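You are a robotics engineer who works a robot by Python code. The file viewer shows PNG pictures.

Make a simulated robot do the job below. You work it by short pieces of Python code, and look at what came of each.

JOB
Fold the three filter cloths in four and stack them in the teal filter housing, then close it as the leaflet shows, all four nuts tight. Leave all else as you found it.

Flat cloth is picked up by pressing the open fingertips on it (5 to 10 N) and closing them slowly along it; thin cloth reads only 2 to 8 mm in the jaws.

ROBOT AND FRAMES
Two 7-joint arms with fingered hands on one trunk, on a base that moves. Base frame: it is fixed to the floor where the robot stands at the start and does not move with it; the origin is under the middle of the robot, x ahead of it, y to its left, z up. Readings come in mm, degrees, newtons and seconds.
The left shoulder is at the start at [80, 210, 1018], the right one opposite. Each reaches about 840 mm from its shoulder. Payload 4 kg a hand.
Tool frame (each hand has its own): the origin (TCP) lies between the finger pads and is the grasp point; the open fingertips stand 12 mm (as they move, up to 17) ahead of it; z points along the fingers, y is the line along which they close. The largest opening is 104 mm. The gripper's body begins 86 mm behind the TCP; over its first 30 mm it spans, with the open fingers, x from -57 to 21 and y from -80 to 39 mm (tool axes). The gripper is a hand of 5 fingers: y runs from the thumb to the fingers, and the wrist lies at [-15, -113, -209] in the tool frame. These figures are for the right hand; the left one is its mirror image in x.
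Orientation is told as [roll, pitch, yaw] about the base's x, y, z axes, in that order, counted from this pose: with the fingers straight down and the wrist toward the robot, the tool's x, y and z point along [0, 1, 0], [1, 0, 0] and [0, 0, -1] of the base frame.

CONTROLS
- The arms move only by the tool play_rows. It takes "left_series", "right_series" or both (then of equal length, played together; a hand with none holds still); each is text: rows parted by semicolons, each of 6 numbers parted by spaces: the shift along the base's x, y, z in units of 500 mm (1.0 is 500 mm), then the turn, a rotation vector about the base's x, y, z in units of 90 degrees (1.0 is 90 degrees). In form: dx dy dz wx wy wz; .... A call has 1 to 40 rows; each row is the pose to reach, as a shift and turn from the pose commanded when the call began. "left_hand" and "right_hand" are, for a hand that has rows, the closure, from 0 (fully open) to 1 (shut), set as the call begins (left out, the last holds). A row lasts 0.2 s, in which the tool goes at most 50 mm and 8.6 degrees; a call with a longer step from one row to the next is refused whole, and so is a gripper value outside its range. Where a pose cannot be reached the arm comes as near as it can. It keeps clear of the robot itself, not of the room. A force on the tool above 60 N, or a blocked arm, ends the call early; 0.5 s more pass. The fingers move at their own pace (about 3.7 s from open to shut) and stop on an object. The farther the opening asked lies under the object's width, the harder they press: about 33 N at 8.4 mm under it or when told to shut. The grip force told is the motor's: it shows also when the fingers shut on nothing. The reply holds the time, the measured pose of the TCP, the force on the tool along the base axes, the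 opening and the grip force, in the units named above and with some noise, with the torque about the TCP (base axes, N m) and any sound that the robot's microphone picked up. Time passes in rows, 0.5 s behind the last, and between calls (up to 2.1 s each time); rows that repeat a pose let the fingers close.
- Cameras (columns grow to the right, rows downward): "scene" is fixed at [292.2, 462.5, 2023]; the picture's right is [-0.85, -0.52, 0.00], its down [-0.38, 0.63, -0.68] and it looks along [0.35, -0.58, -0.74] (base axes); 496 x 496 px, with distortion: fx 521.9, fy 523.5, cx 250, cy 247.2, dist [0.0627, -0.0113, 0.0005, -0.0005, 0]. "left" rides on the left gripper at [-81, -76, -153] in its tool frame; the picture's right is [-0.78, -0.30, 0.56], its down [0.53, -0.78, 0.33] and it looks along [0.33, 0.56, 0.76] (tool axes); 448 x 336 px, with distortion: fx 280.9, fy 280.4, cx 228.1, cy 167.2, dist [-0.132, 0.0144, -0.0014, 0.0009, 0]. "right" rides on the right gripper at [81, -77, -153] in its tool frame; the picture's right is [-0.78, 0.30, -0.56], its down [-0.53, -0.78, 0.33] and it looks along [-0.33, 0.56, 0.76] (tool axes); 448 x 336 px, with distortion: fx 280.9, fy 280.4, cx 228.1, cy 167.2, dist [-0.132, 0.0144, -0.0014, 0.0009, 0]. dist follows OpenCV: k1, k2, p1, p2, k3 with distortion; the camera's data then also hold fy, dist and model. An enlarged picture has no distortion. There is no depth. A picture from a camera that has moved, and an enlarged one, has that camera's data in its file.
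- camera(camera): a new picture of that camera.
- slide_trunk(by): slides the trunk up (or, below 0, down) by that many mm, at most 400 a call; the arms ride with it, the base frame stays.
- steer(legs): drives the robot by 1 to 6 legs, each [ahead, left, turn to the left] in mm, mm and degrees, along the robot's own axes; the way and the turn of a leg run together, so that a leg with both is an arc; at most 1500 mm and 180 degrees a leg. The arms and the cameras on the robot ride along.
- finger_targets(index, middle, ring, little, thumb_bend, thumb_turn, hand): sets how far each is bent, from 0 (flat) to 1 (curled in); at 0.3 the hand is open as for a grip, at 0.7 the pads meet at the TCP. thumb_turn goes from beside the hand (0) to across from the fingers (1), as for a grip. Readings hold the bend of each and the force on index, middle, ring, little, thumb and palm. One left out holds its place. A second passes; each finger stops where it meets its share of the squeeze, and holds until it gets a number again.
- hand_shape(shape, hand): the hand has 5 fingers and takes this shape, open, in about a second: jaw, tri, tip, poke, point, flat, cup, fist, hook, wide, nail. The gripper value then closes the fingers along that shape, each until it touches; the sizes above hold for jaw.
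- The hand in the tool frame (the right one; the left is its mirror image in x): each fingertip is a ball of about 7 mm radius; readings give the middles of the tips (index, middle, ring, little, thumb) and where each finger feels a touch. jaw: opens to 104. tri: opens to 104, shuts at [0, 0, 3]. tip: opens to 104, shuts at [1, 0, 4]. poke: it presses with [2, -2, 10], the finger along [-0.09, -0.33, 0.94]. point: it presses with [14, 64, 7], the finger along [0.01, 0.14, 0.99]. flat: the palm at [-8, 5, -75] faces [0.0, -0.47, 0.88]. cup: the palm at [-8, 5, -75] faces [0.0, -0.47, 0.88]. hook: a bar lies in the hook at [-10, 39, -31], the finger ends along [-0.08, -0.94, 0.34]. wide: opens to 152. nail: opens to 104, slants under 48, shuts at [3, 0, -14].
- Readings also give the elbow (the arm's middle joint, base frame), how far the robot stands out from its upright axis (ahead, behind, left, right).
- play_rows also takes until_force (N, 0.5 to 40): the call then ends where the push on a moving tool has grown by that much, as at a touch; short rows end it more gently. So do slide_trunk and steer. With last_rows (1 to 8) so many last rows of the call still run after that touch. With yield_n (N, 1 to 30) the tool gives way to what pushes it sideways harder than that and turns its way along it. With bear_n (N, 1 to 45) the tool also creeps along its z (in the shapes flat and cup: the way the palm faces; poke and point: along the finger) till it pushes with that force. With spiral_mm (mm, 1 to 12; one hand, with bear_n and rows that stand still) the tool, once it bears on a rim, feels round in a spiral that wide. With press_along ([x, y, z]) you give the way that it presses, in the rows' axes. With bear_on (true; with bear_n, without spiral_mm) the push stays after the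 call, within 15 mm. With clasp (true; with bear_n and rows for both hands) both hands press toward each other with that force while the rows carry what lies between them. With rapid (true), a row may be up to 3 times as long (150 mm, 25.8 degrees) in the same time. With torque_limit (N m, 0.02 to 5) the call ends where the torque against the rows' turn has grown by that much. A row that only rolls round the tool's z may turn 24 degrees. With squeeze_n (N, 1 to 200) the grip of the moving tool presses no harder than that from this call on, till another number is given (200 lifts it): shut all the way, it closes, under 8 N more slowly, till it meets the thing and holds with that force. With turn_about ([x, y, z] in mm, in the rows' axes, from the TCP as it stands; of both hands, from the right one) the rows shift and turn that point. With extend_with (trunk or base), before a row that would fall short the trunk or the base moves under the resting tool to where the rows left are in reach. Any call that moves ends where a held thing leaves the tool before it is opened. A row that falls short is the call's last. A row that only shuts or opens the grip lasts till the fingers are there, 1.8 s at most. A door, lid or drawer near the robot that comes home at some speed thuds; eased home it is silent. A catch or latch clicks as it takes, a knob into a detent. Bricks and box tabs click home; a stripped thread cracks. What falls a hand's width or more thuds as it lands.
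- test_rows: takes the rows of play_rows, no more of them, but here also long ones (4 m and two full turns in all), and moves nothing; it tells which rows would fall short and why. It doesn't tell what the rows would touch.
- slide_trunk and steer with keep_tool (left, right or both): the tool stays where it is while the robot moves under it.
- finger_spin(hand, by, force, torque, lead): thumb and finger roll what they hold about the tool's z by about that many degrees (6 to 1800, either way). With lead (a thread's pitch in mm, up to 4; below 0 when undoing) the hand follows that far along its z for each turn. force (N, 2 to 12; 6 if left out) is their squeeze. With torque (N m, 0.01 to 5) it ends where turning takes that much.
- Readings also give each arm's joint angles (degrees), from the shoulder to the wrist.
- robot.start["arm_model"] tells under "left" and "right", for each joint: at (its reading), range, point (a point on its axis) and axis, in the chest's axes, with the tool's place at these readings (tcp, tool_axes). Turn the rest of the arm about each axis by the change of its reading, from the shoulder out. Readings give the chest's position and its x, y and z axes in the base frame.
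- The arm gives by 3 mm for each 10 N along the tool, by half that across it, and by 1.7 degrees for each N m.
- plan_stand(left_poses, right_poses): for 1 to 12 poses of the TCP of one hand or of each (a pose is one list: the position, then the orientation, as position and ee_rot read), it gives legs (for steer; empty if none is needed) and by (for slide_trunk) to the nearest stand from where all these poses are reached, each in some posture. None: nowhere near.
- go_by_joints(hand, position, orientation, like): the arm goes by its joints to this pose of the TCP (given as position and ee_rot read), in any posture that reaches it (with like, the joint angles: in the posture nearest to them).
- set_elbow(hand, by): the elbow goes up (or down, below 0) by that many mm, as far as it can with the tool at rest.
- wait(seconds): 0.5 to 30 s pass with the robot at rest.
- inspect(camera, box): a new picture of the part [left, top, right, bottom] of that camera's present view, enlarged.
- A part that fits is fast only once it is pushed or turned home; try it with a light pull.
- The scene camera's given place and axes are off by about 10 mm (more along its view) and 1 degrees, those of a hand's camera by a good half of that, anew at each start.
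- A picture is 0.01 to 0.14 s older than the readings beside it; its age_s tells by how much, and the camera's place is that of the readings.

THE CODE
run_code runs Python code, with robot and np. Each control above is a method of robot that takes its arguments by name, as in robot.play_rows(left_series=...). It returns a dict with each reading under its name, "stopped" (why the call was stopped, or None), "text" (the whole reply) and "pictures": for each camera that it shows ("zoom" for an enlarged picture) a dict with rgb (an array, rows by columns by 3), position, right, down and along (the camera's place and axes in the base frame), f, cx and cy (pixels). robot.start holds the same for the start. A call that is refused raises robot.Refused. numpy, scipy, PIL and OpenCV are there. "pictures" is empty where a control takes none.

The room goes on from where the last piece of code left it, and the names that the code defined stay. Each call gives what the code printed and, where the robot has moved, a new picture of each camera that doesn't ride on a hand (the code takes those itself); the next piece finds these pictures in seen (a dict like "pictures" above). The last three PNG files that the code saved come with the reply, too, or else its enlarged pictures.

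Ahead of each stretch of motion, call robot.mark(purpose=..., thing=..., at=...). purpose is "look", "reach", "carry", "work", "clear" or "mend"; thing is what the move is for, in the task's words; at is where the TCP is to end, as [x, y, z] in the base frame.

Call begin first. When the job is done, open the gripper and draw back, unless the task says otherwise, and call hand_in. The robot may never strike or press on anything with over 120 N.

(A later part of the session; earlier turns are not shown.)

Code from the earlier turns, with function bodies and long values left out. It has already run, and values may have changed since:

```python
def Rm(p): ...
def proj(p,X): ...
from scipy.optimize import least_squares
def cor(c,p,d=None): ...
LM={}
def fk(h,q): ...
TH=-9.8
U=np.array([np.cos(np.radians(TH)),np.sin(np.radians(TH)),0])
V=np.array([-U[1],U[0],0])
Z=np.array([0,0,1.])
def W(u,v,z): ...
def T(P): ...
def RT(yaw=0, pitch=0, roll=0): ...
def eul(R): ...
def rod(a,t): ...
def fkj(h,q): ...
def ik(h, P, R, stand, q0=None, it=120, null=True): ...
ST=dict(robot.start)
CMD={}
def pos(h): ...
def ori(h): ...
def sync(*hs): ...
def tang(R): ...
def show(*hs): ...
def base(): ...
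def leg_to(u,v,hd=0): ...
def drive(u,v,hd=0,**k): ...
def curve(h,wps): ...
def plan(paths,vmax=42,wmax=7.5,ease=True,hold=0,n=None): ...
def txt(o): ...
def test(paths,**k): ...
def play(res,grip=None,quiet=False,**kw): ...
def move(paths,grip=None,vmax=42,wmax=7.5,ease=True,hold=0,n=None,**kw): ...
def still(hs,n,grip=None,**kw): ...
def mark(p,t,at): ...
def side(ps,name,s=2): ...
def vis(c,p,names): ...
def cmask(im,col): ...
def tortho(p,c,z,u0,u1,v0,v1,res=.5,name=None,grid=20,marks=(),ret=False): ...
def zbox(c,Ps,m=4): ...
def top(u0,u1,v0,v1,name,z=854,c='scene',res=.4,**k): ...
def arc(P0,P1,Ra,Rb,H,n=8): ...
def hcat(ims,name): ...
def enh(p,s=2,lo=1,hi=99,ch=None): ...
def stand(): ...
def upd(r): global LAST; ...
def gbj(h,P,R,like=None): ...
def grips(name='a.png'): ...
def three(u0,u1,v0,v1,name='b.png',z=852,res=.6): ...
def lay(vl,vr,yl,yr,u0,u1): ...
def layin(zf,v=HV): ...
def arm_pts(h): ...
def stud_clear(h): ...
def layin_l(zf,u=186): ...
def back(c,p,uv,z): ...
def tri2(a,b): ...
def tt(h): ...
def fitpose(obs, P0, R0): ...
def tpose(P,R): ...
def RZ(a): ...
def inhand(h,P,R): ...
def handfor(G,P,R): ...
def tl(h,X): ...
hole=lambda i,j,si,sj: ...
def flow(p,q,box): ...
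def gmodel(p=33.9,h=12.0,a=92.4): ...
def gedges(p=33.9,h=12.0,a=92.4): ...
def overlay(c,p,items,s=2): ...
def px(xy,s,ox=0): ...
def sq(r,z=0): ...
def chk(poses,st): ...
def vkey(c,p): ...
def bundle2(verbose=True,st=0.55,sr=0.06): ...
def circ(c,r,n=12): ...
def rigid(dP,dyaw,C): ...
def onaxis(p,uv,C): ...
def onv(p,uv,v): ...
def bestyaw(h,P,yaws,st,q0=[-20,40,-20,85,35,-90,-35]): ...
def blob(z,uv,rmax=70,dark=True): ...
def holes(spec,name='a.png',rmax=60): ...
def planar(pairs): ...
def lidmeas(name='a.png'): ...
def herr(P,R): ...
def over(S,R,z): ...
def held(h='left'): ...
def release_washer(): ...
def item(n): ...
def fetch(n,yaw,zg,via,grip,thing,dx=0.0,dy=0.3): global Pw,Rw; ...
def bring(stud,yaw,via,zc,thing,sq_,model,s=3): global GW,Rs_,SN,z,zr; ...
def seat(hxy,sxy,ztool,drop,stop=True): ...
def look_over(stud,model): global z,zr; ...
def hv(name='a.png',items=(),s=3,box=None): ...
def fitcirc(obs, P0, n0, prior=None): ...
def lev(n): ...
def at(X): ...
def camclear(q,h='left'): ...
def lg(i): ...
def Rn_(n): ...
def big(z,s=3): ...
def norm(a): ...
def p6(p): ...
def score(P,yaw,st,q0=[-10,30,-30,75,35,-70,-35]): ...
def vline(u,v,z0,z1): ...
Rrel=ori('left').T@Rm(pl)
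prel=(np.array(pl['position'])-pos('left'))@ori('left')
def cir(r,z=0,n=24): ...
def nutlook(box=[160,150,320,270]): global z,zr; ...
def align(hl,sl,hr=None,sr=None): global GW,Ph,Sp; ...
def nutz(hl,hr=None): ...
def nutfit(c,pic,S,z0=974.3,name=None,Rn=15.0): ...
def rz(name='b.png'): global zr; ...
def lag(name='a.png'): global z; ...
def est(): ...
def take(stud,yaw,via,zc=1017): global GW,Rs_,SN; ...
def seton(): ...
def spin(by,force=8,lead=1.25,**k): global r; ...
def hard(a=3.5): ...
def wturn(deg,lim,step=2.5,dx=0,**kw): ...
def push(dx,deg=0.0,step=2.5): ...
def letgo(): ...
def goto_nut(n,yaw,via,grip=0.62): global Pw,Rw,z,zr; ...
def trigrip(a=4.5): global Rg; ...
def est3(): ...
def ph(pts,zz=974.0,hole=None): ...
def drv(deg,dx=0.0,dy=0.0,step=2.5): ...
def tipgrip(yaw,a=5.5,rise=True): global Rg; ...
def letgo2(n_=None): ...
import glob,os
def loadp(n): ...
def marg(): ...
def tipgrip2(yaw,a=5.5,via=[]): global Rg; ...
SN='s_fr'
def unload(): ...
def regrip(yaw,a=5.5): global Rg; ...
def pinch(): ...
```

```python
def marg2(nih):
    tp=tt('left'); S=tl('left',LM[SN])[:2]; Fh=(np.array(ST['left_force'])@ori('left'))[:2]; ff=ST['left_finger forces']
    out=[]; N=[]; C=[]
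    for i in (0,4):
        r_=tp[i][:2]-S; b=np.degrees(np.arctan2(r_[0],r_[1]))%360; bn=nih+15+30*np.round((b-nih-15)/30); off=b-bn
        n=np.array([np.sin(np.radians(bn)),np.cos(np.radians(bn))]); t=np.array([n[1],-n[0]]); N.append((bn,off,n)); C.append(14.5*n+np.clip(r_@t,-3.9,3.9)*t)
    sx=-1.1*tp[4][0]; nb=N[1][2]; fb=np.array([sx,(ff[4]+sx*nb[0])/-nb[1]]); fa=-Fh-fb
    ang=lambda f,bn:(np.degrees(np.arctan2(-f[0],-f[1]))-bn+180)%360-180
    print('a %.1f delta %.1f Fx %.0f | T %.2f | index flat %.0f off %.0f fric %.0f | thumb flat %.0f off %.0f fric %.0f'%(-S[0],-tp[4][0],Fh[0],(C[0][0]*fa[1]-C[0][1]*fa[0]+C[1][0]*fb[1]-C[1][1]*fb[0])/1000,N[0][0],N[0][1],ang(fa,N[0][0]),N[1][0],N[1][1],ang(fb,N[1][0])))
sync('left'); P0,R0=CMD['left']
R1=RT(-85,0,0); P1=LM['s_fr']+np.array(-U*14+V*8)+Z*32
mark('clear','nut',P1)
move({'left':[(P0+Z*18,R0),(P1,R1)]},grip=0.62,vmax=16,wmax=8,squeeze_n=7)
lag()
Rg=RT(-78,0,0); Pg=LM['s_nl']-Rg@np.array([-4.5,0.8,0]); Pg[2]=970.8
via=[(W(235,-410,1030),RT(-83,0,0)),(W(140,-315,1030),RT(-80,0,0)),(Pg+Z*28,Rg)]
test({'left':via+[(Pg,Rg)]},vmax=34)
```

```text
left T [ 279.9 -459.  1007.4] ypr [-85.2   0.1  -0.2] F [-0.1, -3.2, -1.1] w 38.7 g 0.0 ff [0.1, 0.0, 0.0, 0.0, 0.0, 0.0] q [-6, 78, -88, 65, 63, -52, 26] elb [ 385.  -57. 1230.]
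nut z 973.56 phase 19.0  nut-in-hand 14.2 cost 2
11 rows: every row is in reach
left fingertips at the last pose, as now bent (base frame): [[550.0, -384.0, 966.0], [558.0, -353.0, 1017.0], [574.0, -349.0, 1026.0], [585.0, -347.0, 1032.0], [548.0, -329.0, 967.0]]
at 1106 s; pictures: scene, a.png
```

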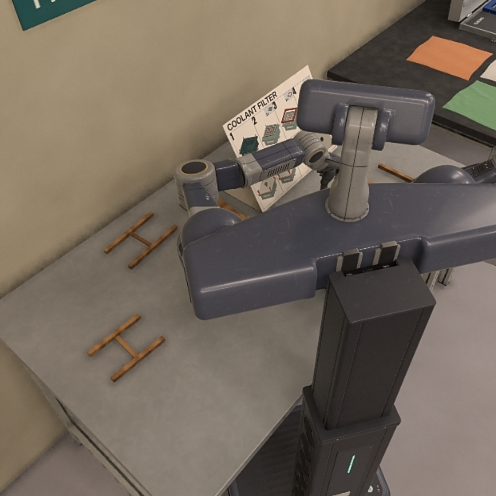

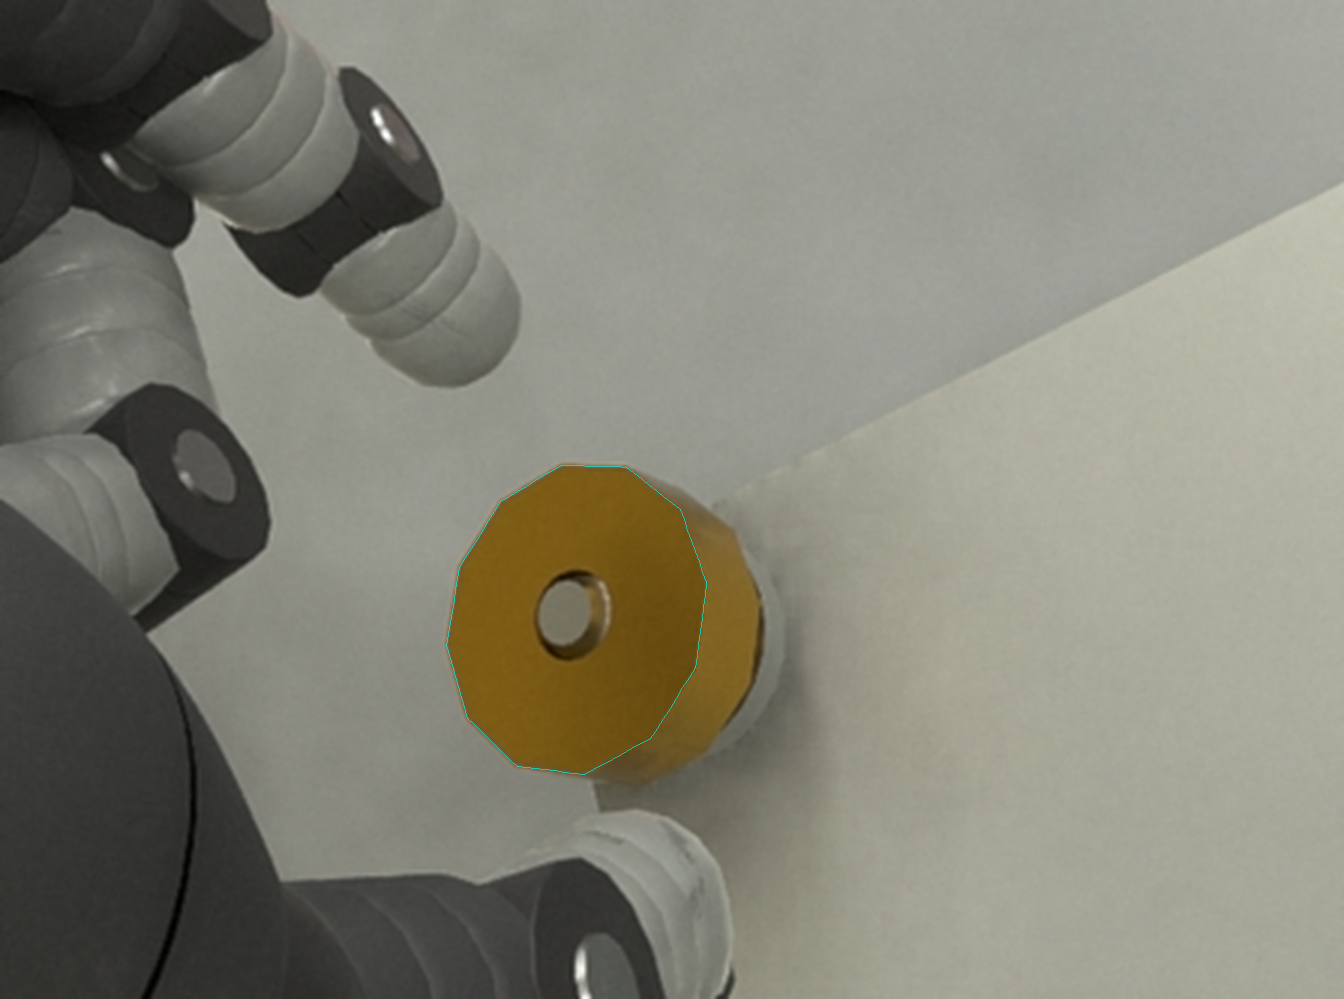

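```python
def flatgrip(yaw,a=4.3,via=[]):
    global Rg
    Rg=RT(yaw,0,0); Pg=LM[SN]-Rg@np.array([-a,0.8,0]); Pg[2]=970.8
    mark('work','nut',Pg)
    move({'left':via+[(Pg+Z*9,Rg),(Pg,Rg)]},grip=0.62,vmax=12,wmax=8,hold=1,quiet=True)
    sync('left'); print('open',ST['left_gripper_width'],'nut',tl('left',LM[SN]))
    if np.linalg.norm((pos('left')-Pg))>1.5: move({'left':[(Pg,Rg)]},n=1,ease=False,quiet=True)
    still(['left'],6,grip=1.0,squeeze_n=24); marg2(lag(None))
Rg=RT(-66,0,0); Pg=LM[SN]-Rg@np.array([-4.3,0.8,0]); Pg[2]=970.8
flatgrip(-66,via=[(Pg+Z*24,Rg)])
```

```text
open 38.7 nut [-4.4  0.5 -5. ]
left T [ 299.2 -464.4  970.1] ypr [-65.6  -0.    0.2] F [3.6, -1.2, 1.3] w 20.7 g 24.2 ff [20.6, 0.1, 0.0, 0.1, 20.7, 0.0] q [-10, 75, -91, 61, 49, -56, 52] elb [ 369.  -73. 1218.]
nut z 973.82 phase 19.3  nut-in-hand 24.9 cost 10
a 6.6 delta 0.7 Fx 3 | T 0.04 | index flat 10 off 9 fric -1 | thumb flat 160 off 1 fric 22
at 1110 s; pictures: scene, 1558_zoom.png
```

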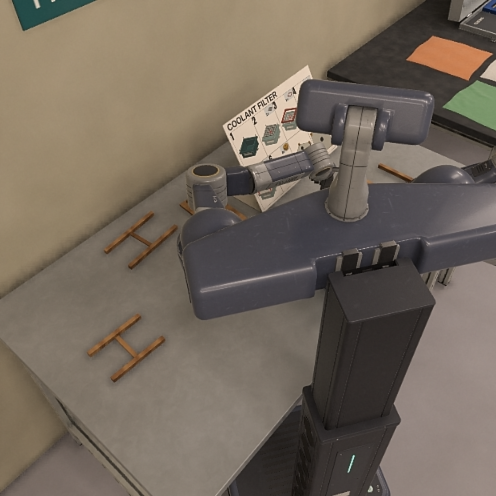

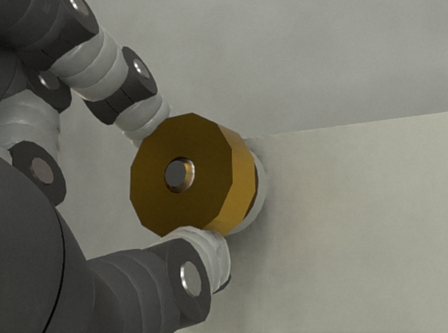

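```python
drv(10,-6); still(['left'],1,squeeze_n=200,quiet=True); marg2(lag(None))
drv(7,-8); marg2(lag(None))
```

```text
left T [ 300.5 -464.9  970. ] ypr [-74.8  -0.1   0.5] F [11.6, 0.9, 0.6] w 21.0 g 23.9 ff [26.9, 0.0, 0.0, 0.0, 22.2, 0.1] q [-8, 76, -92, 61, 55, -51, 39] elb [ 374.  -67. 1221.]
torque [0.39, 0.06, 0.09] -> [0.3, -0.06, 0.46] None []
[[-0.6, 17.8, 3.6], [8.4, -3.1, -58.9], [-2.9, -16.9, 1.7]] nut [-7.6  0.5 -5.3] F tool [11.6  0.2 -0.5]
nut z 973.42 phase 18.8  nut-in-hand 3.5 cost 10
a 7.8 delta 2.9 Fx 13 | T 0.21 | index flat 18 off 4 fric 10 | thumb flat 168 off -4 fric 18
left T [ 292.8 -465.8  969.8] ypr [-81.8   0.1   0.5] F [15.9, 0.3, 0.4] w 19.9 g 33.0 ff [28.8, 0.0, 0.1, 0.0, 30.8, 0.0] q [-8, 75, -91, 60, 59, -48, 30] elb [ 376.  -64. 1217.]
torque [0.28, -0.06, 0.47] -> [0.5, 0.24, -0.04] None []
[[0.1, 19.2, 3.7], [8.4, -3.1, -58.9], [2.4, -15.2, 1.4]] nut [ 0.2  1.6 -5.5] F tool [15.9 -0.7 -0.3]
nut z 973.49 phase 18.2  nut-in-hand 10.0 cost 13
a -0.2 delta -2.4 Fx 16 | T 0.21 | index flat 355 off 5 fric 29 | thumb flat 175 off -2 fric 0
at 1113 s; pictures: scene, 1562_zoom.png, 1564_zoom.png
```

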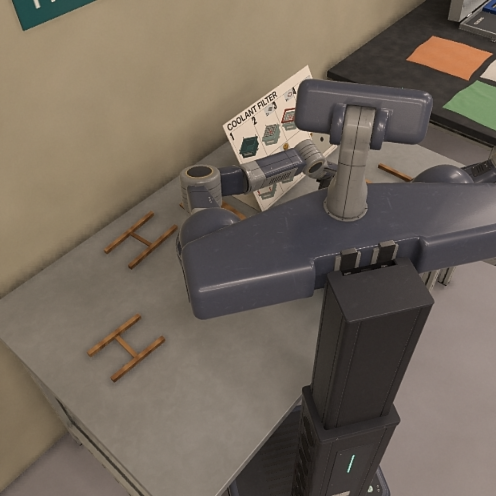

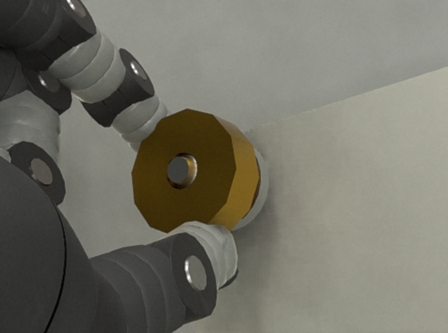

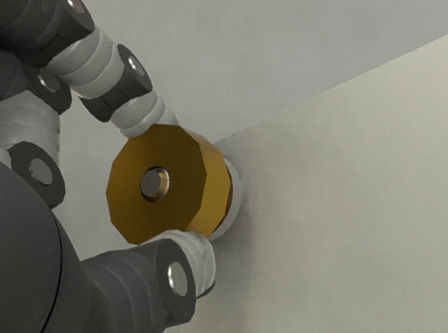

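```python
def trigrip2(yaw,a=5.5,via=[],shape=True):
    global Rg
    Rg=RT(yaw,0,0); Pg=LM[SN]-Rg@np.array([-a,0.3,0]); Pg[2]=970.6
    if shape:
        move({'left':via+[(Pg+Z*22,Rg)]},vmax=12,wmax=8,ease=False,quiet=True)
        upd(robot.hand_shape(shape='tri',hand='left')); sync('left'); via=[]
    move({'left':via+[(Pg+Z*10,Rg),(Pg,Rg)]},grip=0.58,vmax=3,hold=1,quiet=True); print('open',ST['left_gripper_width'],'nut',tl('left',LM[SN]))
    still(['left'],6,grip=1.0,squeeze_n=26); print(tt('left')[[0,1,4]].tolist(),ST.get('left_touch'),'nut',tl('left',LM[SN])); return lag(None)
mark('mend','nut',LM[SN]+U*5-Z*4.7)
unload(); play({'left':np.array([[0,0,z_,0,0,0] for z_ in (0,0,4)],float)},grip=0.62,squeeze_n=7,quiet=True); sync('left')
P0,R0=CMD['left']
trigrip2(-60,5.5,via=[(P0+Z*9,RT(-76,0,0))])
mark('work','nut',pos('left'))
drv(8,-10); lag(None); est3()
```

```text
open 42.4 nut [-5.7  0.5 -5.6]
left T [ 298.8 -462.8  969.6] ypr [-59.9  -0.2   0.3] F [2.6, 0.5, -0.2] w 17.1 g 26.4 ff [14.7, 8.0, 0.0, 0.0, 21.2, 0.0] q [-11, 75, -91, 61, 46, -60, 59] elb [ 364.  -79. 1219.]
[[-10.6, 19.9, 3.9], [10.5, 9.9, 1.4], [0.6, -14.7, 2.0]] [[-9.1, 15.9, 3.2], [5.3, 8.5, 2.8], None, None, [-1.1, -10.8, 2.0]] nut [-7.1  1.2 -5.7]
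nut z 974.26 phase 19.4  nut-in-hand 19.3 cost 19
left T [ 299.9 -463.6  969.6] ypr [-66.8  -0.2   0.9] F [14.6, 8.8, 0.6] w 16.6 g 26.2 ff [14.7, 18.4, 0.1, 0.0, 24.5, 0.0] q [-10, 76, -92, 61, 50, -56, 51] elb [ 368.  -75. 1222.]
torque [0.49, 0.08, 0.28] -> [0.4, 0.22, 0.37] None []
[[-8.6, 18.9, 3.9], [8.7, 9.2, 2.7], [-1.2, -15.7, 3.0]] nut [-7.5  0.8 -5.8] F tool [16.2 -5.2 -0.3]
nut z 973.95 phase 18.3  nut-in-hand 25.1 cost 24
est torque 0.22 [1.  2.8] [[-0.4, 14.8], [12.6, 8.1], [5.5, -12.1]]
at 1124 s; pictures: scene, 1572_zoom.png, 1574_zoom.png
```

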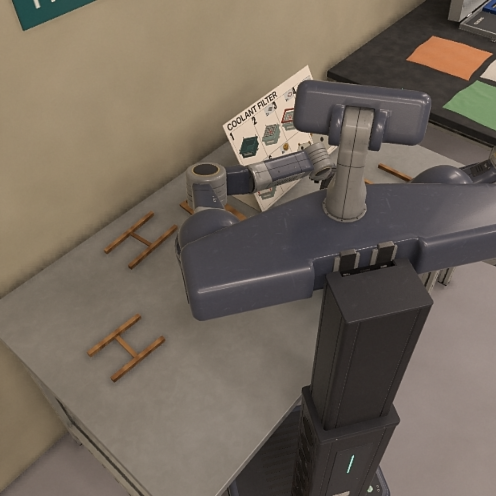

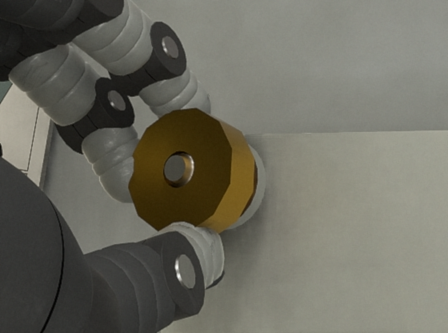

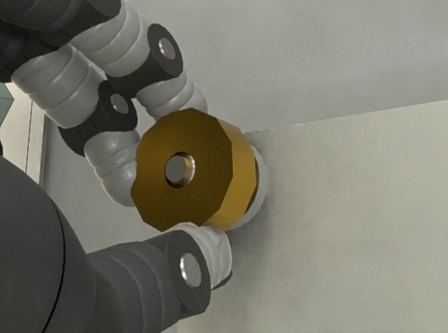

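```python
drv(10,-4); lag(None); est3()
still(['left'],2,squeeze_n=200,quiet=True)
drv(10,-3); lag(None); est3()
```

```text
left T [ 300.2 -463.9  969.3] ypr [-76.6  -0.1   1. ] F [19.1, 5.2, -0.4] w 16.5 g 25.8 ff [14.7, 17.8, 0.0, 0.0, 23.6, 0.0] q [-8, 75, -91, 61, 55, -51, 37] elb [ 374.  -67. 1218.]
torque [0.4, 0.22, 0.37] -> [0.53, 0.1, 0.33] None []
[[-8.7, 19.8, 3.9], [9.6, 7.4, -0.2], [-3.2, -16.5, 2.5]] nut [-7.5  1.8 -6.1] F tool [19.4 -4.   0.7]
nut z 973.59 phase 19.0  nut-in-hand 5.6 cost 24
est torque 0.27 [7.9 1.4] [[-1.7, 13.9], [14.4, 6.3], [3.5, -13.0]]
left T [ 303.2 -463.9  968.5] ypr [-85.8  -0.2   0.9] F [26.1, 0.4, -0.2] w 15.8 g 33.4 ff [19.8, 39.1, 0.1, 0.0, 32.1, 0.0] q [-7, 75, -89, 59, 63, -48, 21] elb [ 378.  -60. 1214.]
torque [0.36, 0.2, 0.27] -> [0.36, -0.15, 0.29] None []
[[-8.0, 20.8, 4.0], [9.0, 5.8, -0.4], [-8.1, -14.4, 2.7]] nut [-10.1   2.8  -6.9] F tool [25.9 -2.9  0.6]
nut z 973.22 phase 18.2  nut-in-hand 14.0 cost 28
est torque 0.19 [-4.  -0.2] [[1.2, 14.0], [15.6, 5.1], [3.5, -14.0]]
at 1127 s; pictures: scene, 1577_zoom.png, 1580_zoom.png
```

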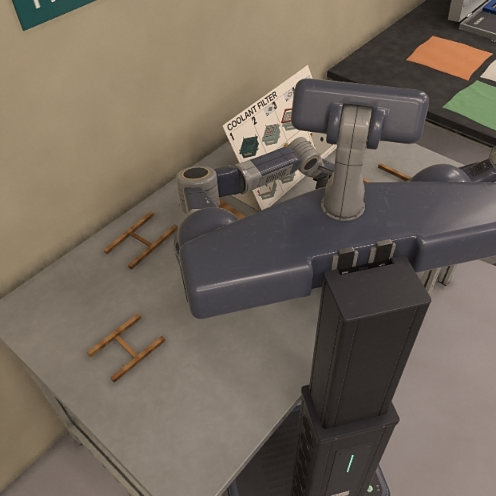

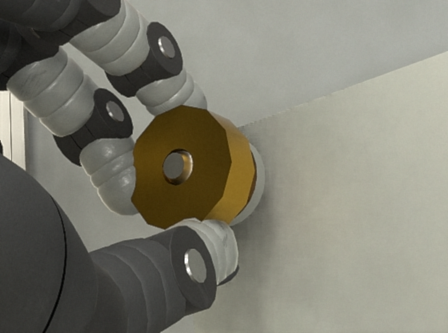

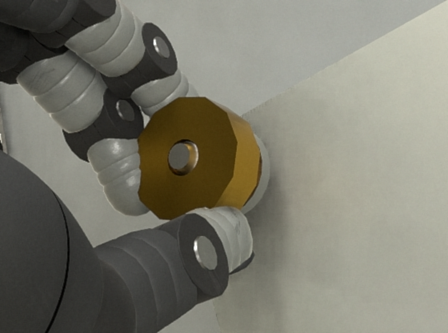

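```python
drv(10,-2,2); lag(None); est3()
```

```text
left T [ 304.3 -464.9  968.1] ypr [-95.8  -0.2   0.8] F [30.8, -5.3, 0.7] w 15.8 g 33.3 ff [22.6, 40.2, 0.1, 0.0, 32.8, 0.1] q [-6, 74, -88, 56, 73, -46, 3] elb [ 379.  -58. 1212.]
torque [0.36, -0.15, 0.29] -> [0.55, 0.04, 0.49] None []
[[-6.2, 21.5, 2.9], [9.0, 3.5, -0.4], [-10.7, -14.5, 0.7]] nut [-10.6   3.6  -7.3] F tool [31.1 -3.2 -0.3]
nut z 972.88 phase 18.1  nut-in-hand 23.9 cost 31
est torque 0.12 [-0.5 -3.6] [[2.4, 14.2], [15.3, 1.7], [0.8, -13.3]]
at 1128 s; pictures: scene, 1583_zoom.png
```

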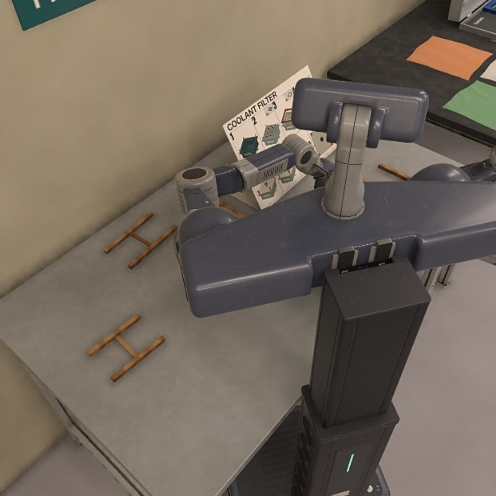

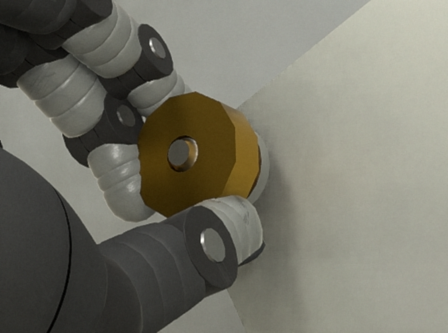

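```python
letgo()
SN='s_nl'; sync('left'); P0,R0=CMD['left']
Rg=RT(-74,0,0); Pg=LM[SN]-Rg@np.array([-5.5,0.8,0]); Pg[2]=970.8
mark('reach','nut',Pg)
via=[(W(275,-440,1022),RT(-93,0,0)),(W(225,-400,1031),RT(-88,0,0)),(W(140,-315,1030),RT(-79,0,0)),(Pg+Z*28,Rg)]
move({'left':via},grip=0.62,vmax=34)
lag()
```

```text
left T [ 306.3 -466.1  969.8] ypr [-97.6   0.1   0.5] F [3.0, -3.6, -0.2] w 19.1 g 7.4 ff [6.3, 0.0, 0.1, 0.0, 4.8, 0.0] q [-6, 74, -86, 55, 76, -46, -3] elb [ 379.  -55. 1208.]
left T [ 304.5 -464.9  998.3] ypr [-97.9   0.1   0.3] F [1.6, -1.8, -0.7] w 52.2 g 0.1 ff [0.0, 0.1, 0.0, 0.1, 0.0, 0.0] q [-5, 77, -86, 56, 78, -49, -2] elb [ 384.  -55. 1224.]
nut z 972.24 phase 19.0  nut-in-hand 26.9 cost 2
left T [  88.8 -257.3  999.4] ypr [-73.9   0.1   0.1] F [0.3, -2.2, 0.9] w 40.4 g 0.0 ff [0.1, 0.0, 0.0, 0.0, 0.0, 0.0] q [-11, 73, -100, 116, 33, -89, 90] elb [ 364.  -74. 1208.]
nut z 974.46 phase 7.0  nut-in-hand 20.9 cost 4
at 1136 s; pictures: scene, a.png
```

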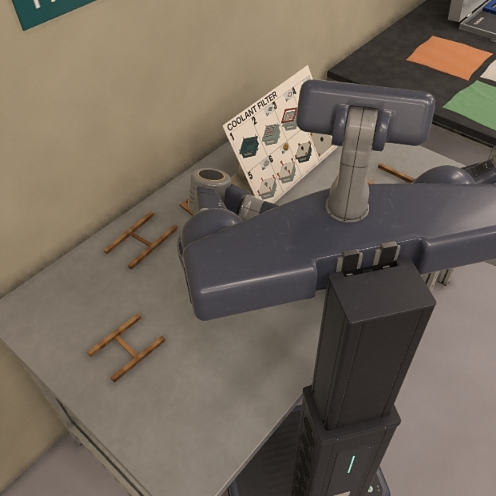

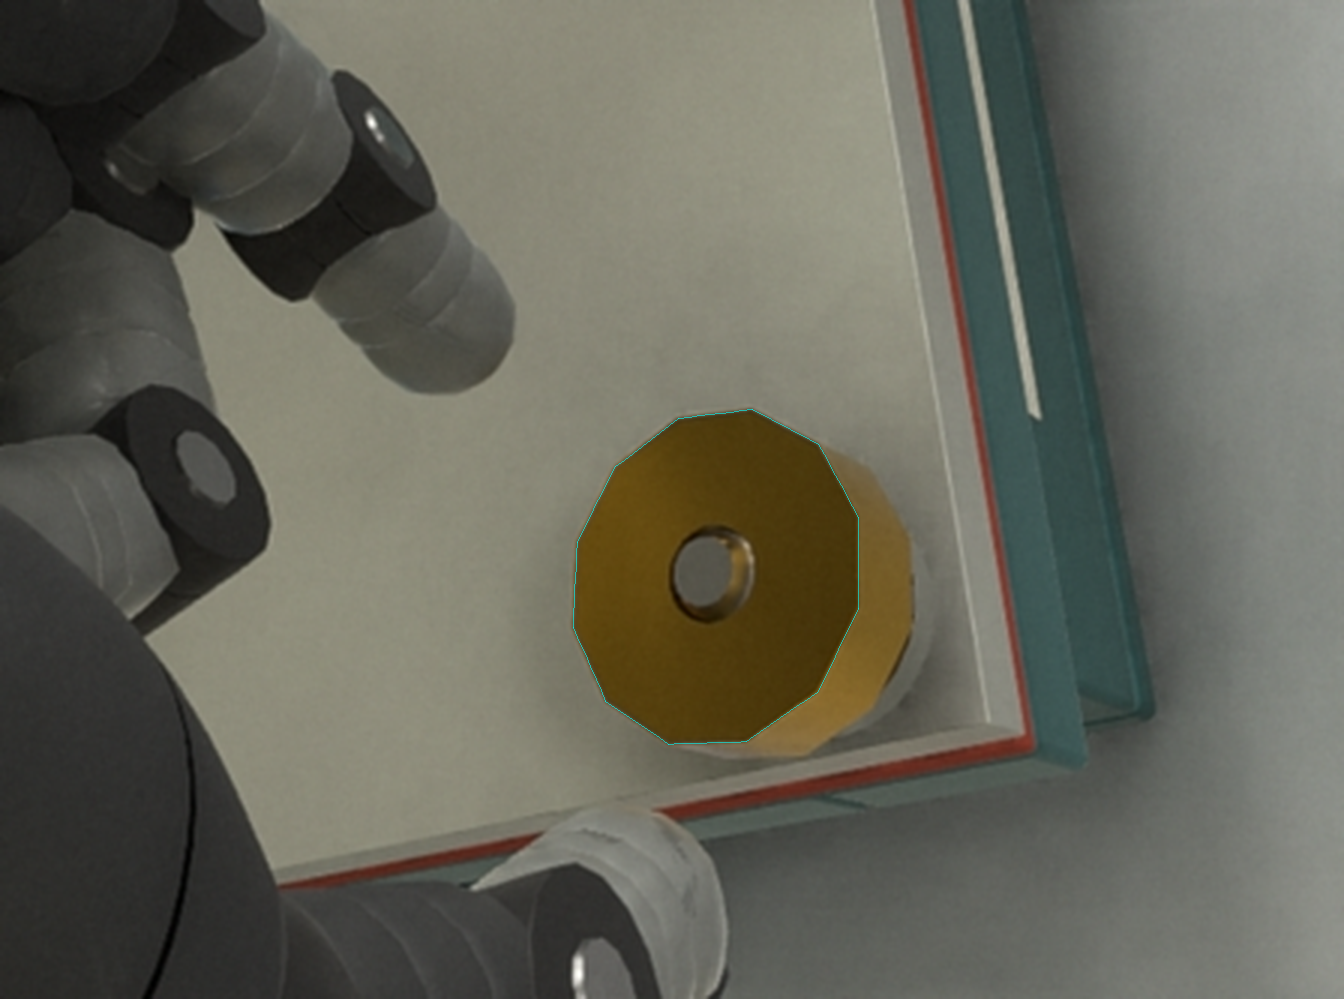

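```python
flatgrip(-74,5.7); marg()
drv(8,-6); lag(None); marg()
```

```text
open 40.4 nut [-5.8  1.  -3.9]
left T [  90.3 -258.   970.7] ypr [-73.9   0.1   0.2] F [5.5, -3.5, 0.4] w 22.5 g 24.2 ff [19.5, 0.0, 0.1, 0.1, 17.2, 0.0] q [-10, 70, -105, 114, 28, -86, 92] elb [ 363.  -70. 1198.]
nut z 974.46 phase 6.6  nut-in-hand 20.5 cost 14
a 7.0 delta -1.8 Fx 5 | T 0.04 | index flat 36 off -12 fric -27 | thumb flat 156 off -6 fric 18
a 7.0 delta -1.8 | by normals: T -0.06 idx -23 deg thumb 14 deg | by spring: T 0.02 idx -16 deg thumb 24 deg
left T [  91.  -258.8  970.7] ypr [-81.2   0.2   0.5] F [16.1, -0.2, 1.4] w 20.2 g 24.1 ff [21.5, 0.0, 0.0, 0.0, 22.7, 0.0] q [-8, 72, -106, 115, 29, -80, 85] elb [ 373.  -62. 1204.]
torque [0.45, 0.24, 0.13] -> [0.37, 0.16, 0.02] None []
[[0.4, 17.6, 3.3], [7.7, -2.8, -58.5], [1.8, -14.6, 1.5]] nut [-7.3  0.5 -4.8] F tool [16.1 -0.1 -1.3]
nut z 974.21 phase 6.9  nut-in-hand 28.1 cost 14
a 7.3 delta -1.8 | by normals: T -0.00 idx -7 deg thumb 6 deg | by spring: T 0.20 idx 5 deg thumb 27 deg
at 1141 s; pictures: scene, 1594_zoom.png, 1596_zoom.png
```

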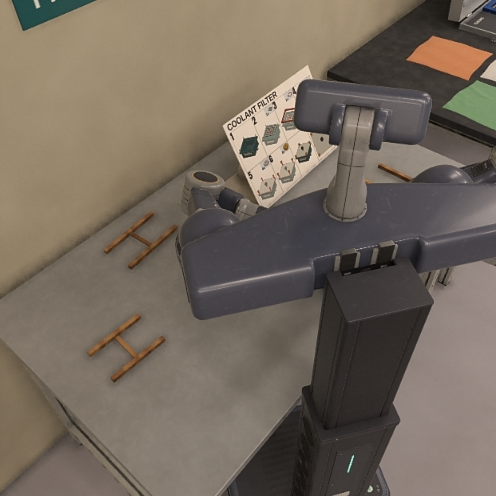

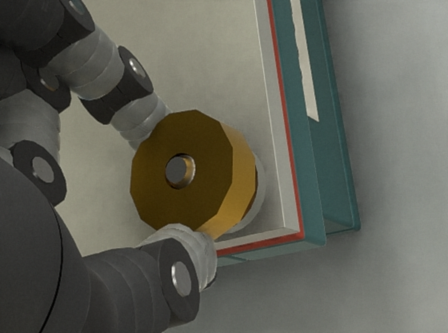

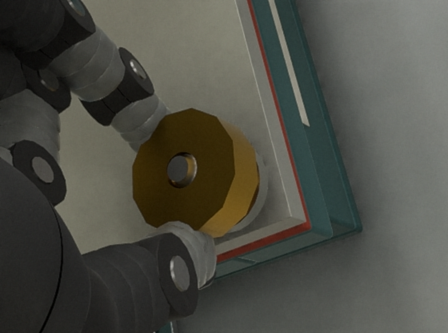

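```python
drv(8,-2); still(['left'],3,squeeze_n=200,quiet=True); lag(None); marg()
drv(4,-4); lag(None); marg()
```

```text
left T [  91.4 -259.2  970.7] ypr [-88.8  -0.2   0.9] F [19.1, -1.3, 2.1] w 20.2 g 24.4 ff [24.6, 0.0, 0.0, 0.0, 21.4, 0.1] q [-6, 74, -108, 115, 31, -72, 79] elb [ 382.  -57. 1218.]
torque [0.37, 0.16, 0.02] -> [0.21, -0.01, 0.39] None []
[[0.4, 17.6, 3.3], [7.7, -2.8, -58.5], [1.0, -14.7, 2.0]] nut [-7.6  1.  -4.8] F tool [19.1 -1.6 -1.8]
nut z 974.02 phase 6.6  nut-in-hand 5.3 cost 16
a 7.9 delta -0.7 | by normals: T 0.15 idx 1 deg thumb 20 deg | by spring: T 0.25 idx 5 deg thumb 27 deg
left T [  91.8 -259.1  970.5] ypr [-92.1  -0.1   0.9] F [25.5, -2.0, 1.5] w 19.2 g 33.5 ff [33.8, 0.0, 0.1, 0.0, 28.6, 0.1] q [-4, 75, -108, 115, 32, -70, 76] elb [ 386.  -52. 1221.]
torque [0.21, -0.02, 0.42] -> [0.24, 0.27, 0.16] None []
[[0.4, 17.6, 3.3], [7.7, -2.8, -58.5], [0.7, -14.3, 1.9]] nut [-8.   1.5 -5. ] F tool [25.4 -3.3 -1.1]
nut z 974.00 phase 5.7  nut-in-hand 7.8 cost 15
a 8.0 delta -0.7 | by normals: T 0.25 idx 11 deg thumb 21 deg | by spring: T 0.34 idx 13 deg thumb 27 deg
at 1143 s; pictures: scene, 1600_zoom.png, 1602_zoom.png
```

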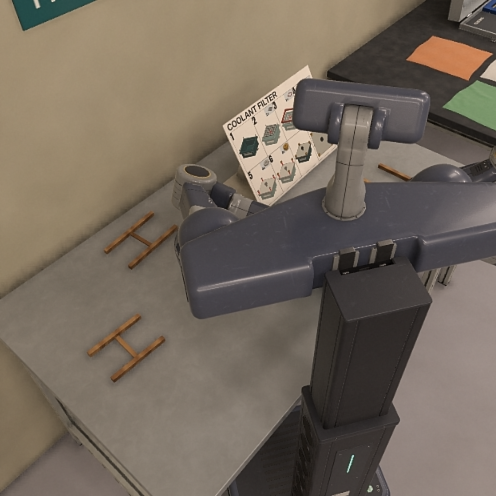

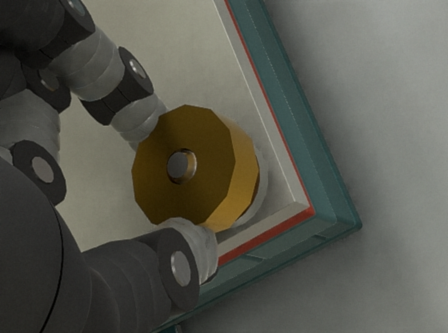

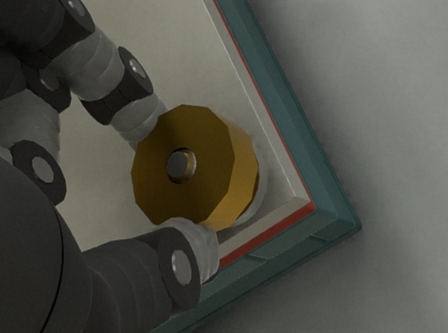

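```python
drv(4,-3); lag(None); marg()
```

```text
left T [  91.9 -259.5  970.6] ypr [-96.   -0.1   1. ] F [29.1, -4.0, 3.0] w 19.2 g 33.2 ff [37.5, 0.1, 0.0, 0.0, 30.4, 0.0] q [-3, 76, -108, 115, 33, -66, 72] elb [ 390.  -49. 1225.]
torque [0.24, 0.27, 0.16] -> [0.42, -0.08, 0.53] None []
[[0.4, 17.6, 3.3], [7.7, -2.8, -58.5], [-0.0, -13.7, 2.3]] nut [-7.9  1.7 -4.9] F tool [29.1 -4.1 -2.5]
nut z 973.88 phase 5.5  nut-in-hand 11.5 cost 15
a 7.9 delta 0.0 | by normals: T 0.32 idx 15 deg thumb 22 deg | by spring: T 0.40 idx 17 deg thumb 27 deg
at 1144 s; pictures: scene, 1605_zoom.png
```

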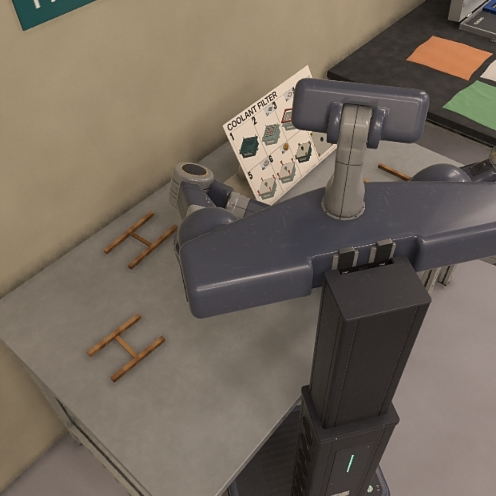

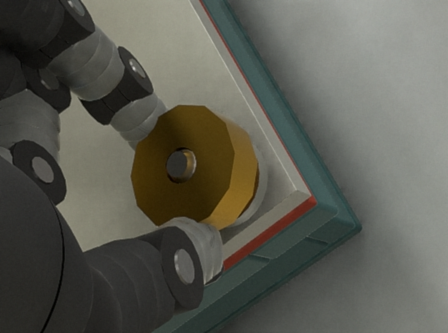

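```python
letgo2()
fs=sorted(glob.glob('pics/*_zoom.png'),key=lambda f:int(os.path.basename(f).split('_')[0]))
from scipy.ndimage import map_coordinates as mc
def prot(p,S,dbg=False):
    q=cor('left',p); o=np.array(q['position'])-S; az=np.arctan2(o[1],o[0]); er=np.array([np.cos(az),np.sin(az),0]); et=np.array([-np.sin(az),np.cos(az),0])
    f=nutfit('left',p,S); C=S+et*f[2]; C[2]=f[0]; B=p['rgb'][...,2].astype(float)
    samp=lambda X:mc(B,proj(q,X.reshape(-1,3))[:,::-1].T,order=3,mode='nearest').reshape(X.shape[:-1])
    A=[];b=[]; s=np.linspace(-1.2,1.2,49)
    for k in range(12):
        an=np.radians(f[1]+TH+15+30*k); n=np.array([np.cos(an),np.sin(an),0]); t=np.array([-n[1],n[0],0])
        if n@er>0.05: continue
        for w in np.linspace(-2.8,2.8,8):
            v=samp(C+(14.49+s[:,None])*n+w*t); lo,hi=v[:8].mean(),v[-8:].mean()
            if hi-lo<45 or lo>45: continue
            e=1.2-((v-lo)/(hi-lo)).sum()*0.05+0.025; A.append([n@er,n@et,1,w]); b.append(e)
    A=np.array(A); b=np.array(b); x=least_squares(lambda x:A@x-b,np.zeros(4),loss='cauchy',f_scale=0.03).x
    C2=C+x[0]*er+x[1]*et
    # stud top: edge of the grey disc in the plane 1.3 mm higher
    D=C2+Z*1.3
    for it in range(3):
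        A2=[];b2=[]; s2=np.linspace(-0.8,0.8,33)
        for an in np.radians(np.arange(0,360,10)):
            n=np.cos(an)*er+np.sin(an)*et; v=samp(D+(3.1+s2[:,None])*n); hi=v[:6].mean(); lo=v[20:].min()
            if hi-lo<20: continue
            i=np.argmax(v<(hi+lo)/2); e=s2[i-1]+0.05*(v[i-1]-(hi+lo)/2)/(v[i-1]-v[i]+1e-9); A2.append([np.cos(an),np.sin(an),1]); b2.append(e)
        A2=np.array(A2); b2=np.array(b2); y=least_squares(lambda x:A2@x-b2,np.zeros(3),loss='cauchy',f_scale=0.04).x; D=D+y[0]*er+y[1]*et
    tn=(np.array(q['position'])[2]-C[2])/np.linalg.norm(o[:2])
    return 1.3-((D-C2)@er)*tn,(D-C2)@et,x[2],3.1+y[2],f[1],len(b),len(b2)
for f in fs:
    n=int(os.path.basename(f).split('_')[0])
    if n<1140: continue
    p=loadp(n)
    for k in ('position','right','down','along'): p[k]=np.array(p[k])
    if abs(p['f']-753.3)>3 or abs(p['cx']-190.5)>3: continue
    Rt=Rm(p)@Rrel.T; Pt=np.array(p['position'])-Rt@prel
    s=min(['s_nl','s_fl','s_fr','s_nr'],key=lambda s:np.linalg.norm(LM[s]-Pt))
    if np.linalg.norm((LM[s]-Pt)[:2])>25 or Pt[2]>1012: continue
    if Pt[2]<985 and n not in (1151,1239,1242,1315,1317,1421,1424,1529,1256): continue
    try: print(n,s,'yaw %.0f tcpz %.0f'%(tang(Rt)[0],Pt[2]),'h %.3f side %.3f dR %.3f rs %.2f ph %.1f n %d %d'%prot(p,LM[s]))
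    except Exception as e: print(n,'fail',e)
```

```text
left T [  93.6 -259.9  970.7] ypr [-97.4  -0.1   0.5] F [9.0, -3.2, 1.8] w 22.6 g 12.2 ff [15.3, 0.0, 0.0, 0.0, 11.5, 0.0] q [-2, 77, -109, 115, 34, -63, 70] elb [ 395.  -42. 1231.]
left T [  89.7 -259.1  998.6] ypr [-98.   -0.4   0. ] F [0.5, -2.1, -0.5] w 42.9 g 0.0 ff [0.1, 0.0, 0.0, 0.0, 0.0, 0.0] q [-1, 80, -105, 117, 40, -65, 68] elb [ 398.  -41. 1245.]
nut z 973.61 phase 6.2  nut-in-hand 14.2 cost 2
1151 s_nl yaw -88 tcpz 972 h 0.773 side -0.038 dR 0.061 rs 3.06 ph 22.2 n 48 32
1167 s_nl yaw -88 tcpz 994 h 1.350 side 0.004 dR 0.033 rs 3.06 ph 29.2 n 48 31
1193 s_nl yaw -72 tcpz 996 h 1.293 side 0.042 dR 0.010 rs 3.10 ph 6.7 n 48 35
1239 s_fr yaw -75 tcpz 971 h 0.821 side -0.042 dR 0.048 rs 3.07 ph 14.1 n 48 32
1242 s_fr yaw -75 tcpz 972 h 1.133 side 0.034 dR -0.011 rs 3.09 ph 19.0 n 56 29
1256 s_fr yaw -70 tcpz 971 h 1.163 side 0.025 dR -0.024 rs 3.07 ph 4.9 n 48 30
1274 s_fr yaw -72 tcpz 993 h 1.322 side -0.021 dR 0.000 rs 3.07 ph 12.0 n 48 36
1291 s_fr yaw -88 tcpz 999 h 1.290 side 0.007 dR 0.048 rs 3.08 ph 12.2 n 48 36
1315 s_fl yaw -52 tcpz 972 h 0.668 side 0.015 dR 0.011 rs 3.07 ph 12.2 n 48 32
1317 s_fl yaw -52 tcpz 971 h 1.235 side -0.012 dR 0.024 rs 3.11 ph 6.0 n 41 27
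1368 s_fl yaw -112 tcpz 998 h 1.352 side 0.011 dR 0.069 rs 3.09 ph 0.7 n 48 36
1390 s_fl yaw -107 tcpz 998 h 1.386 side -0.007 dR 0.095 rs 3.09 ph 27.1 n 48 36
1421 s_nr yaw -85 tcpz 973 h 1.075 side 0.036 dR -0.017 rs 3.08 ph 13.0 n 48 29
1424 s_nr yaw -85 tcpz 975 h 1.146 side 0.042 dR -0.049 rs 3.11 ph 10.6 n 56 28
1450 s_nr yaw -141 tcpz 998 h 1.530 side -0.033 dR 0.342 rs 3.16 ph 23.6 n 11 36
1470 s_nr yaw -85 tcpz 989 h 1.311 side 0.017 dR -0.069 rs 3.06 ph 27.0 n 48 36
1500 s_nr yaw -100 tcpz 1010 h 1.336 side 0.005 dR 0.001 rs 3.08 ph 8.0 n 48 36
1504 s_fr yaw -58 tcpz 1000 h 1.259 side 0.044 dR -0.099 rs 3.07 ph 13.3 n 48 31
1529 s_fr yaw -58 tcpz 970 h 1.182 side 0.003 dR -0.076 rs 3.09 ph 24.6 n 48 28
1553 s_fr yaw -85 tcpz 1007 h 1.302 side -0.008 dR 0.014 rs 3.07 ph 19.0 n 48 36
1587 s_fr yaw -98 tcpz 998 h 1.327 side -0.008 dR 0.080 rs 3.10 ph 19.0 n 56 36
1590 s_nl yaw -74 tcpz 999 h 1.283 side 0.017 dR -0.008 rs 3.09 ph 7.0 n 48 36
1609 s_nl yaw -98 tcpz 998 h 1.369 side -0.014 dR 0.050 rs 3.08 ph 6.2 n 48 33
at 1149 s; pictures: scene, 1609_zoom.png
```

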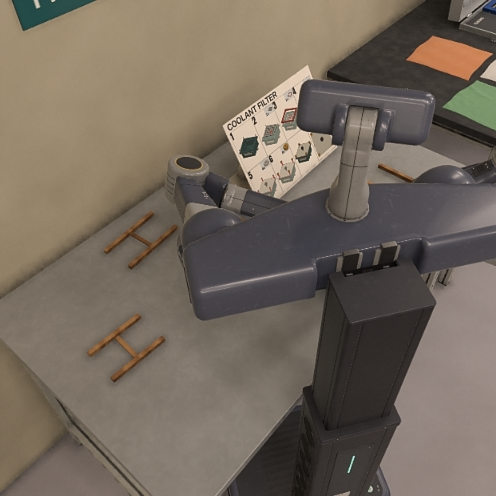

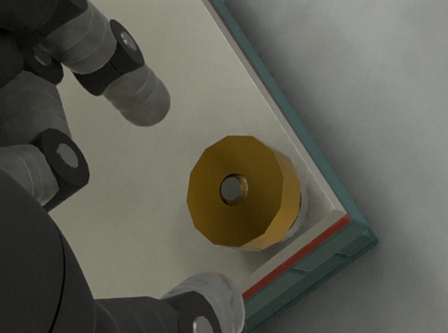

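```python
def rel(nih):
    tp=tt('left'); S=tl('left',LM[SN])[:2]; o=[]
    for i in (0,4):
        r_=tp[i][:2]-S; o.append((np.degrees(np.arctan2(r_[0],r_[1]))-nih-18)%30+18)
    print('rel index %.1f thumb %.1f'%tuple(o)); marg()
SN='s_fr'; sync('left'); P0,R0=CMD['left']
Rg=RT(-61,0,0); Pg=LM[SN]-Rg@np.array([-5.7,0.8,0]); Pg[2]=970.8
mark('reach','nut',Pg)
via=[(W(112,-283,1024),RT(-94,0,0)),(W(160,-332,1031),RT(-86,0,0)),(W(245,-415,1030),RT(-70,0,0)),(Pg+Z*26,Rg)]
move({'left':via},grip=0.62,vmax=34)
flatgrip(-61,5.7); rel(lag(None))
```

```text
left T [ 297.1 -464.6  996. ] ypr [-61.   -0.    0.1] F [0.7, -2.1, 0.9] w 39.6 g 0.1 ff [0.0, 0.1, 0.0, 0.0, 0.0, 0.0] q [-11, 81, -95, 63, 53, -59, 60] elb [ 371.  -81. 1250.]
open 39.6 nut [-5.   0.3 -5.2]
left T [ 299.2 -464.   970.6] ypr [-60.9   0.1   0.2] F [3.8, -0.2, 0.0] w 20.2 g 23.8 ff [19.8, 0.0, 0.0, 0.1, 18.8, 0.0] q [-11, 79, -97, 61, 51, -56, 61] elb [ 367.  -81. 1240.]
nut z 974.33 phase 19.6  nut-in-hand 20.5 cost 18
a 6.9 delta 0.5 Fx 4 | T 0.05 | index flat 36 off -13 fric -25 | thumb flat 156 off 4 fric 26
nut z 974.31 phase 19.6  nut-in-hand 20.5 cost 19
rel index 31.9 thumb 19.2
a 6.9 delta 0.5 | by normals: T -0.02 idx -18 deg thumb 15 deg | by spring: T 0.04 idx -12 deg thumb 22 deg
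at 1156 s; pictures: scene, 1614_zoom.png, 1615_zoom.png
```

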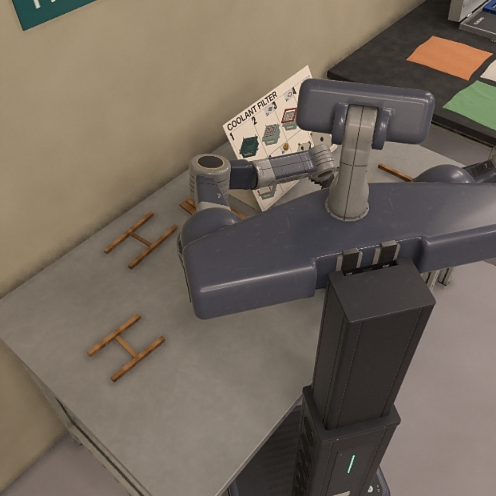

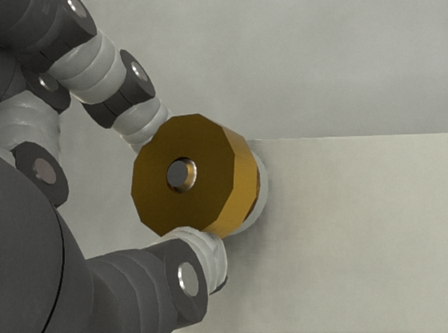

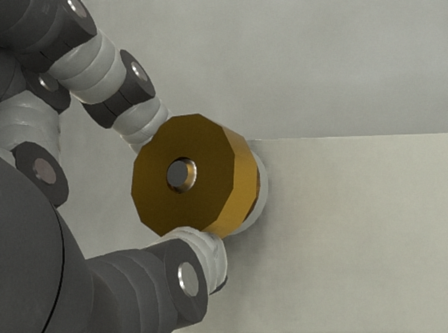

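```python
drv(4,-5); still(['left'],3,squeeze_n=200,quiet=True); rel(lag(None))
drv(3,-9); rel(lag(None))
```

```text
left T [ 299.2 -464.5  970.4] ypr [-64.1   0.4   0.3] F [8.5, 2.3, 1.1] w 20.2 g 24.2 ff [22.4, 0.0, 0.1, 0.1, 21.0, 0.0] q [-11, 79, -97, 61, 52, -54, 57] elb [ 369.  -79. 1239.]
torque [0.16, 0.18, 0.12] -> [0.39, 0.16, 0.33] None []
[[0.0, 16.7, 4.4], [8.0, -3.3, -57.3], [-0.5, -17.3, 1.9]] nut [-6.6 -0.  -4.9] F tool [ 8.8  0.2 -1.1]
nut z 974.19 phase 19.1  nut-in-hand 23.2 cost 18
rel index 30.8 thumb 46.5
a 7.2 delta 1.0 | by normals: T -0.02 idx -14 deg thumb 11 deg | by spring: T 0.13 idx -5 deg thumb 22 deg
left T [ 298.9 -464.4  970.3] ypr [-66.6   0.3   0.9] F [18.5, 7.1, 1.0] w 19.1 g 32.8 ff [33.0, 0.0, 0.1, 0.0, 30.5, 0.1] q [-11, 79, -97, 61, 52, -53, 54] elb [ 368.  -79. 1238.]
torque [0.51, -0.03, 0.27] -> [0.46, -0.09, 0.33] None []
[[0.1, 18.5, 4.1], [8.0, -3.3, -57.3], [-1.0, -16.3, 1.4]] nut [-6.3  0.5 -5.1] F tool [19.7 -2.5 -0.7]
nut z 974.20 phase 16.4  nut-in-hand 23.0 cost 18
rel index 26.6 thumb 19.5
a 6.3 delta 1.0 | by normals: T 0.21 idx 12 deg thumb 14 deg | by spring: T 0.30 idx 15 deg thumb 19 deg
at 1159 s; pictures: scene, 1619_zoom.png, 1621_zoom.png
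```

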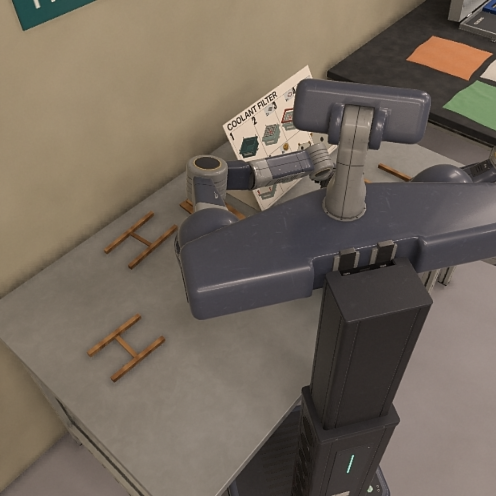

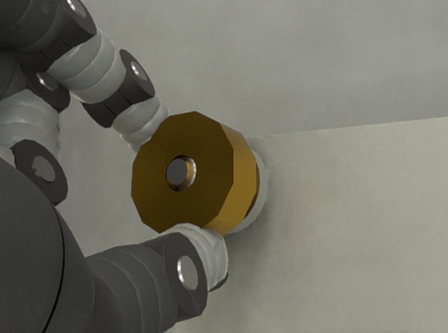

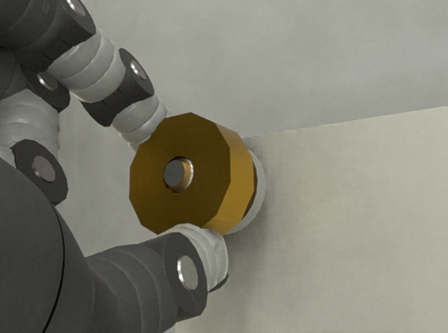

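```python
drv(5,-3); rel(lag(None))
```

```text
left T [ 299.5 -464.4  970.3] ypr [-71.2   0.3   0.9] F [23.0, 6.0, 2.0] w 19.3 g 33.0 ff [35.7, 0.1, 0.0, 0.0, 30.0, 0.0] q [-10, 78, -96, 61, 55, -51, 48] elb [ 373.  -75. 1237.]
torque [0.46, -0.09, 0.33] -> [0.42, 0.0, 0.5] None []
[[0.1, 18.5, 4.1], [8.0, -3.3, -57.3], [-2.2, -16.5, 1.7]] nut [-6.8  0.9 -5.1] F tool [23.7 -2.3 -1.6]
nut z 973.68 phase 17.3  nut-in-hand 28.5 cost 16
rel index 22.9 thumb 46.7
a 6.8 delta 2.2 | by normals: T 0.30 idx 19 deg thumb 16 deg | by spring: T 0.35 idx 20 deg thumb 19 deg
at 1159 s; pictures: scene, 1624_zoom.png
```

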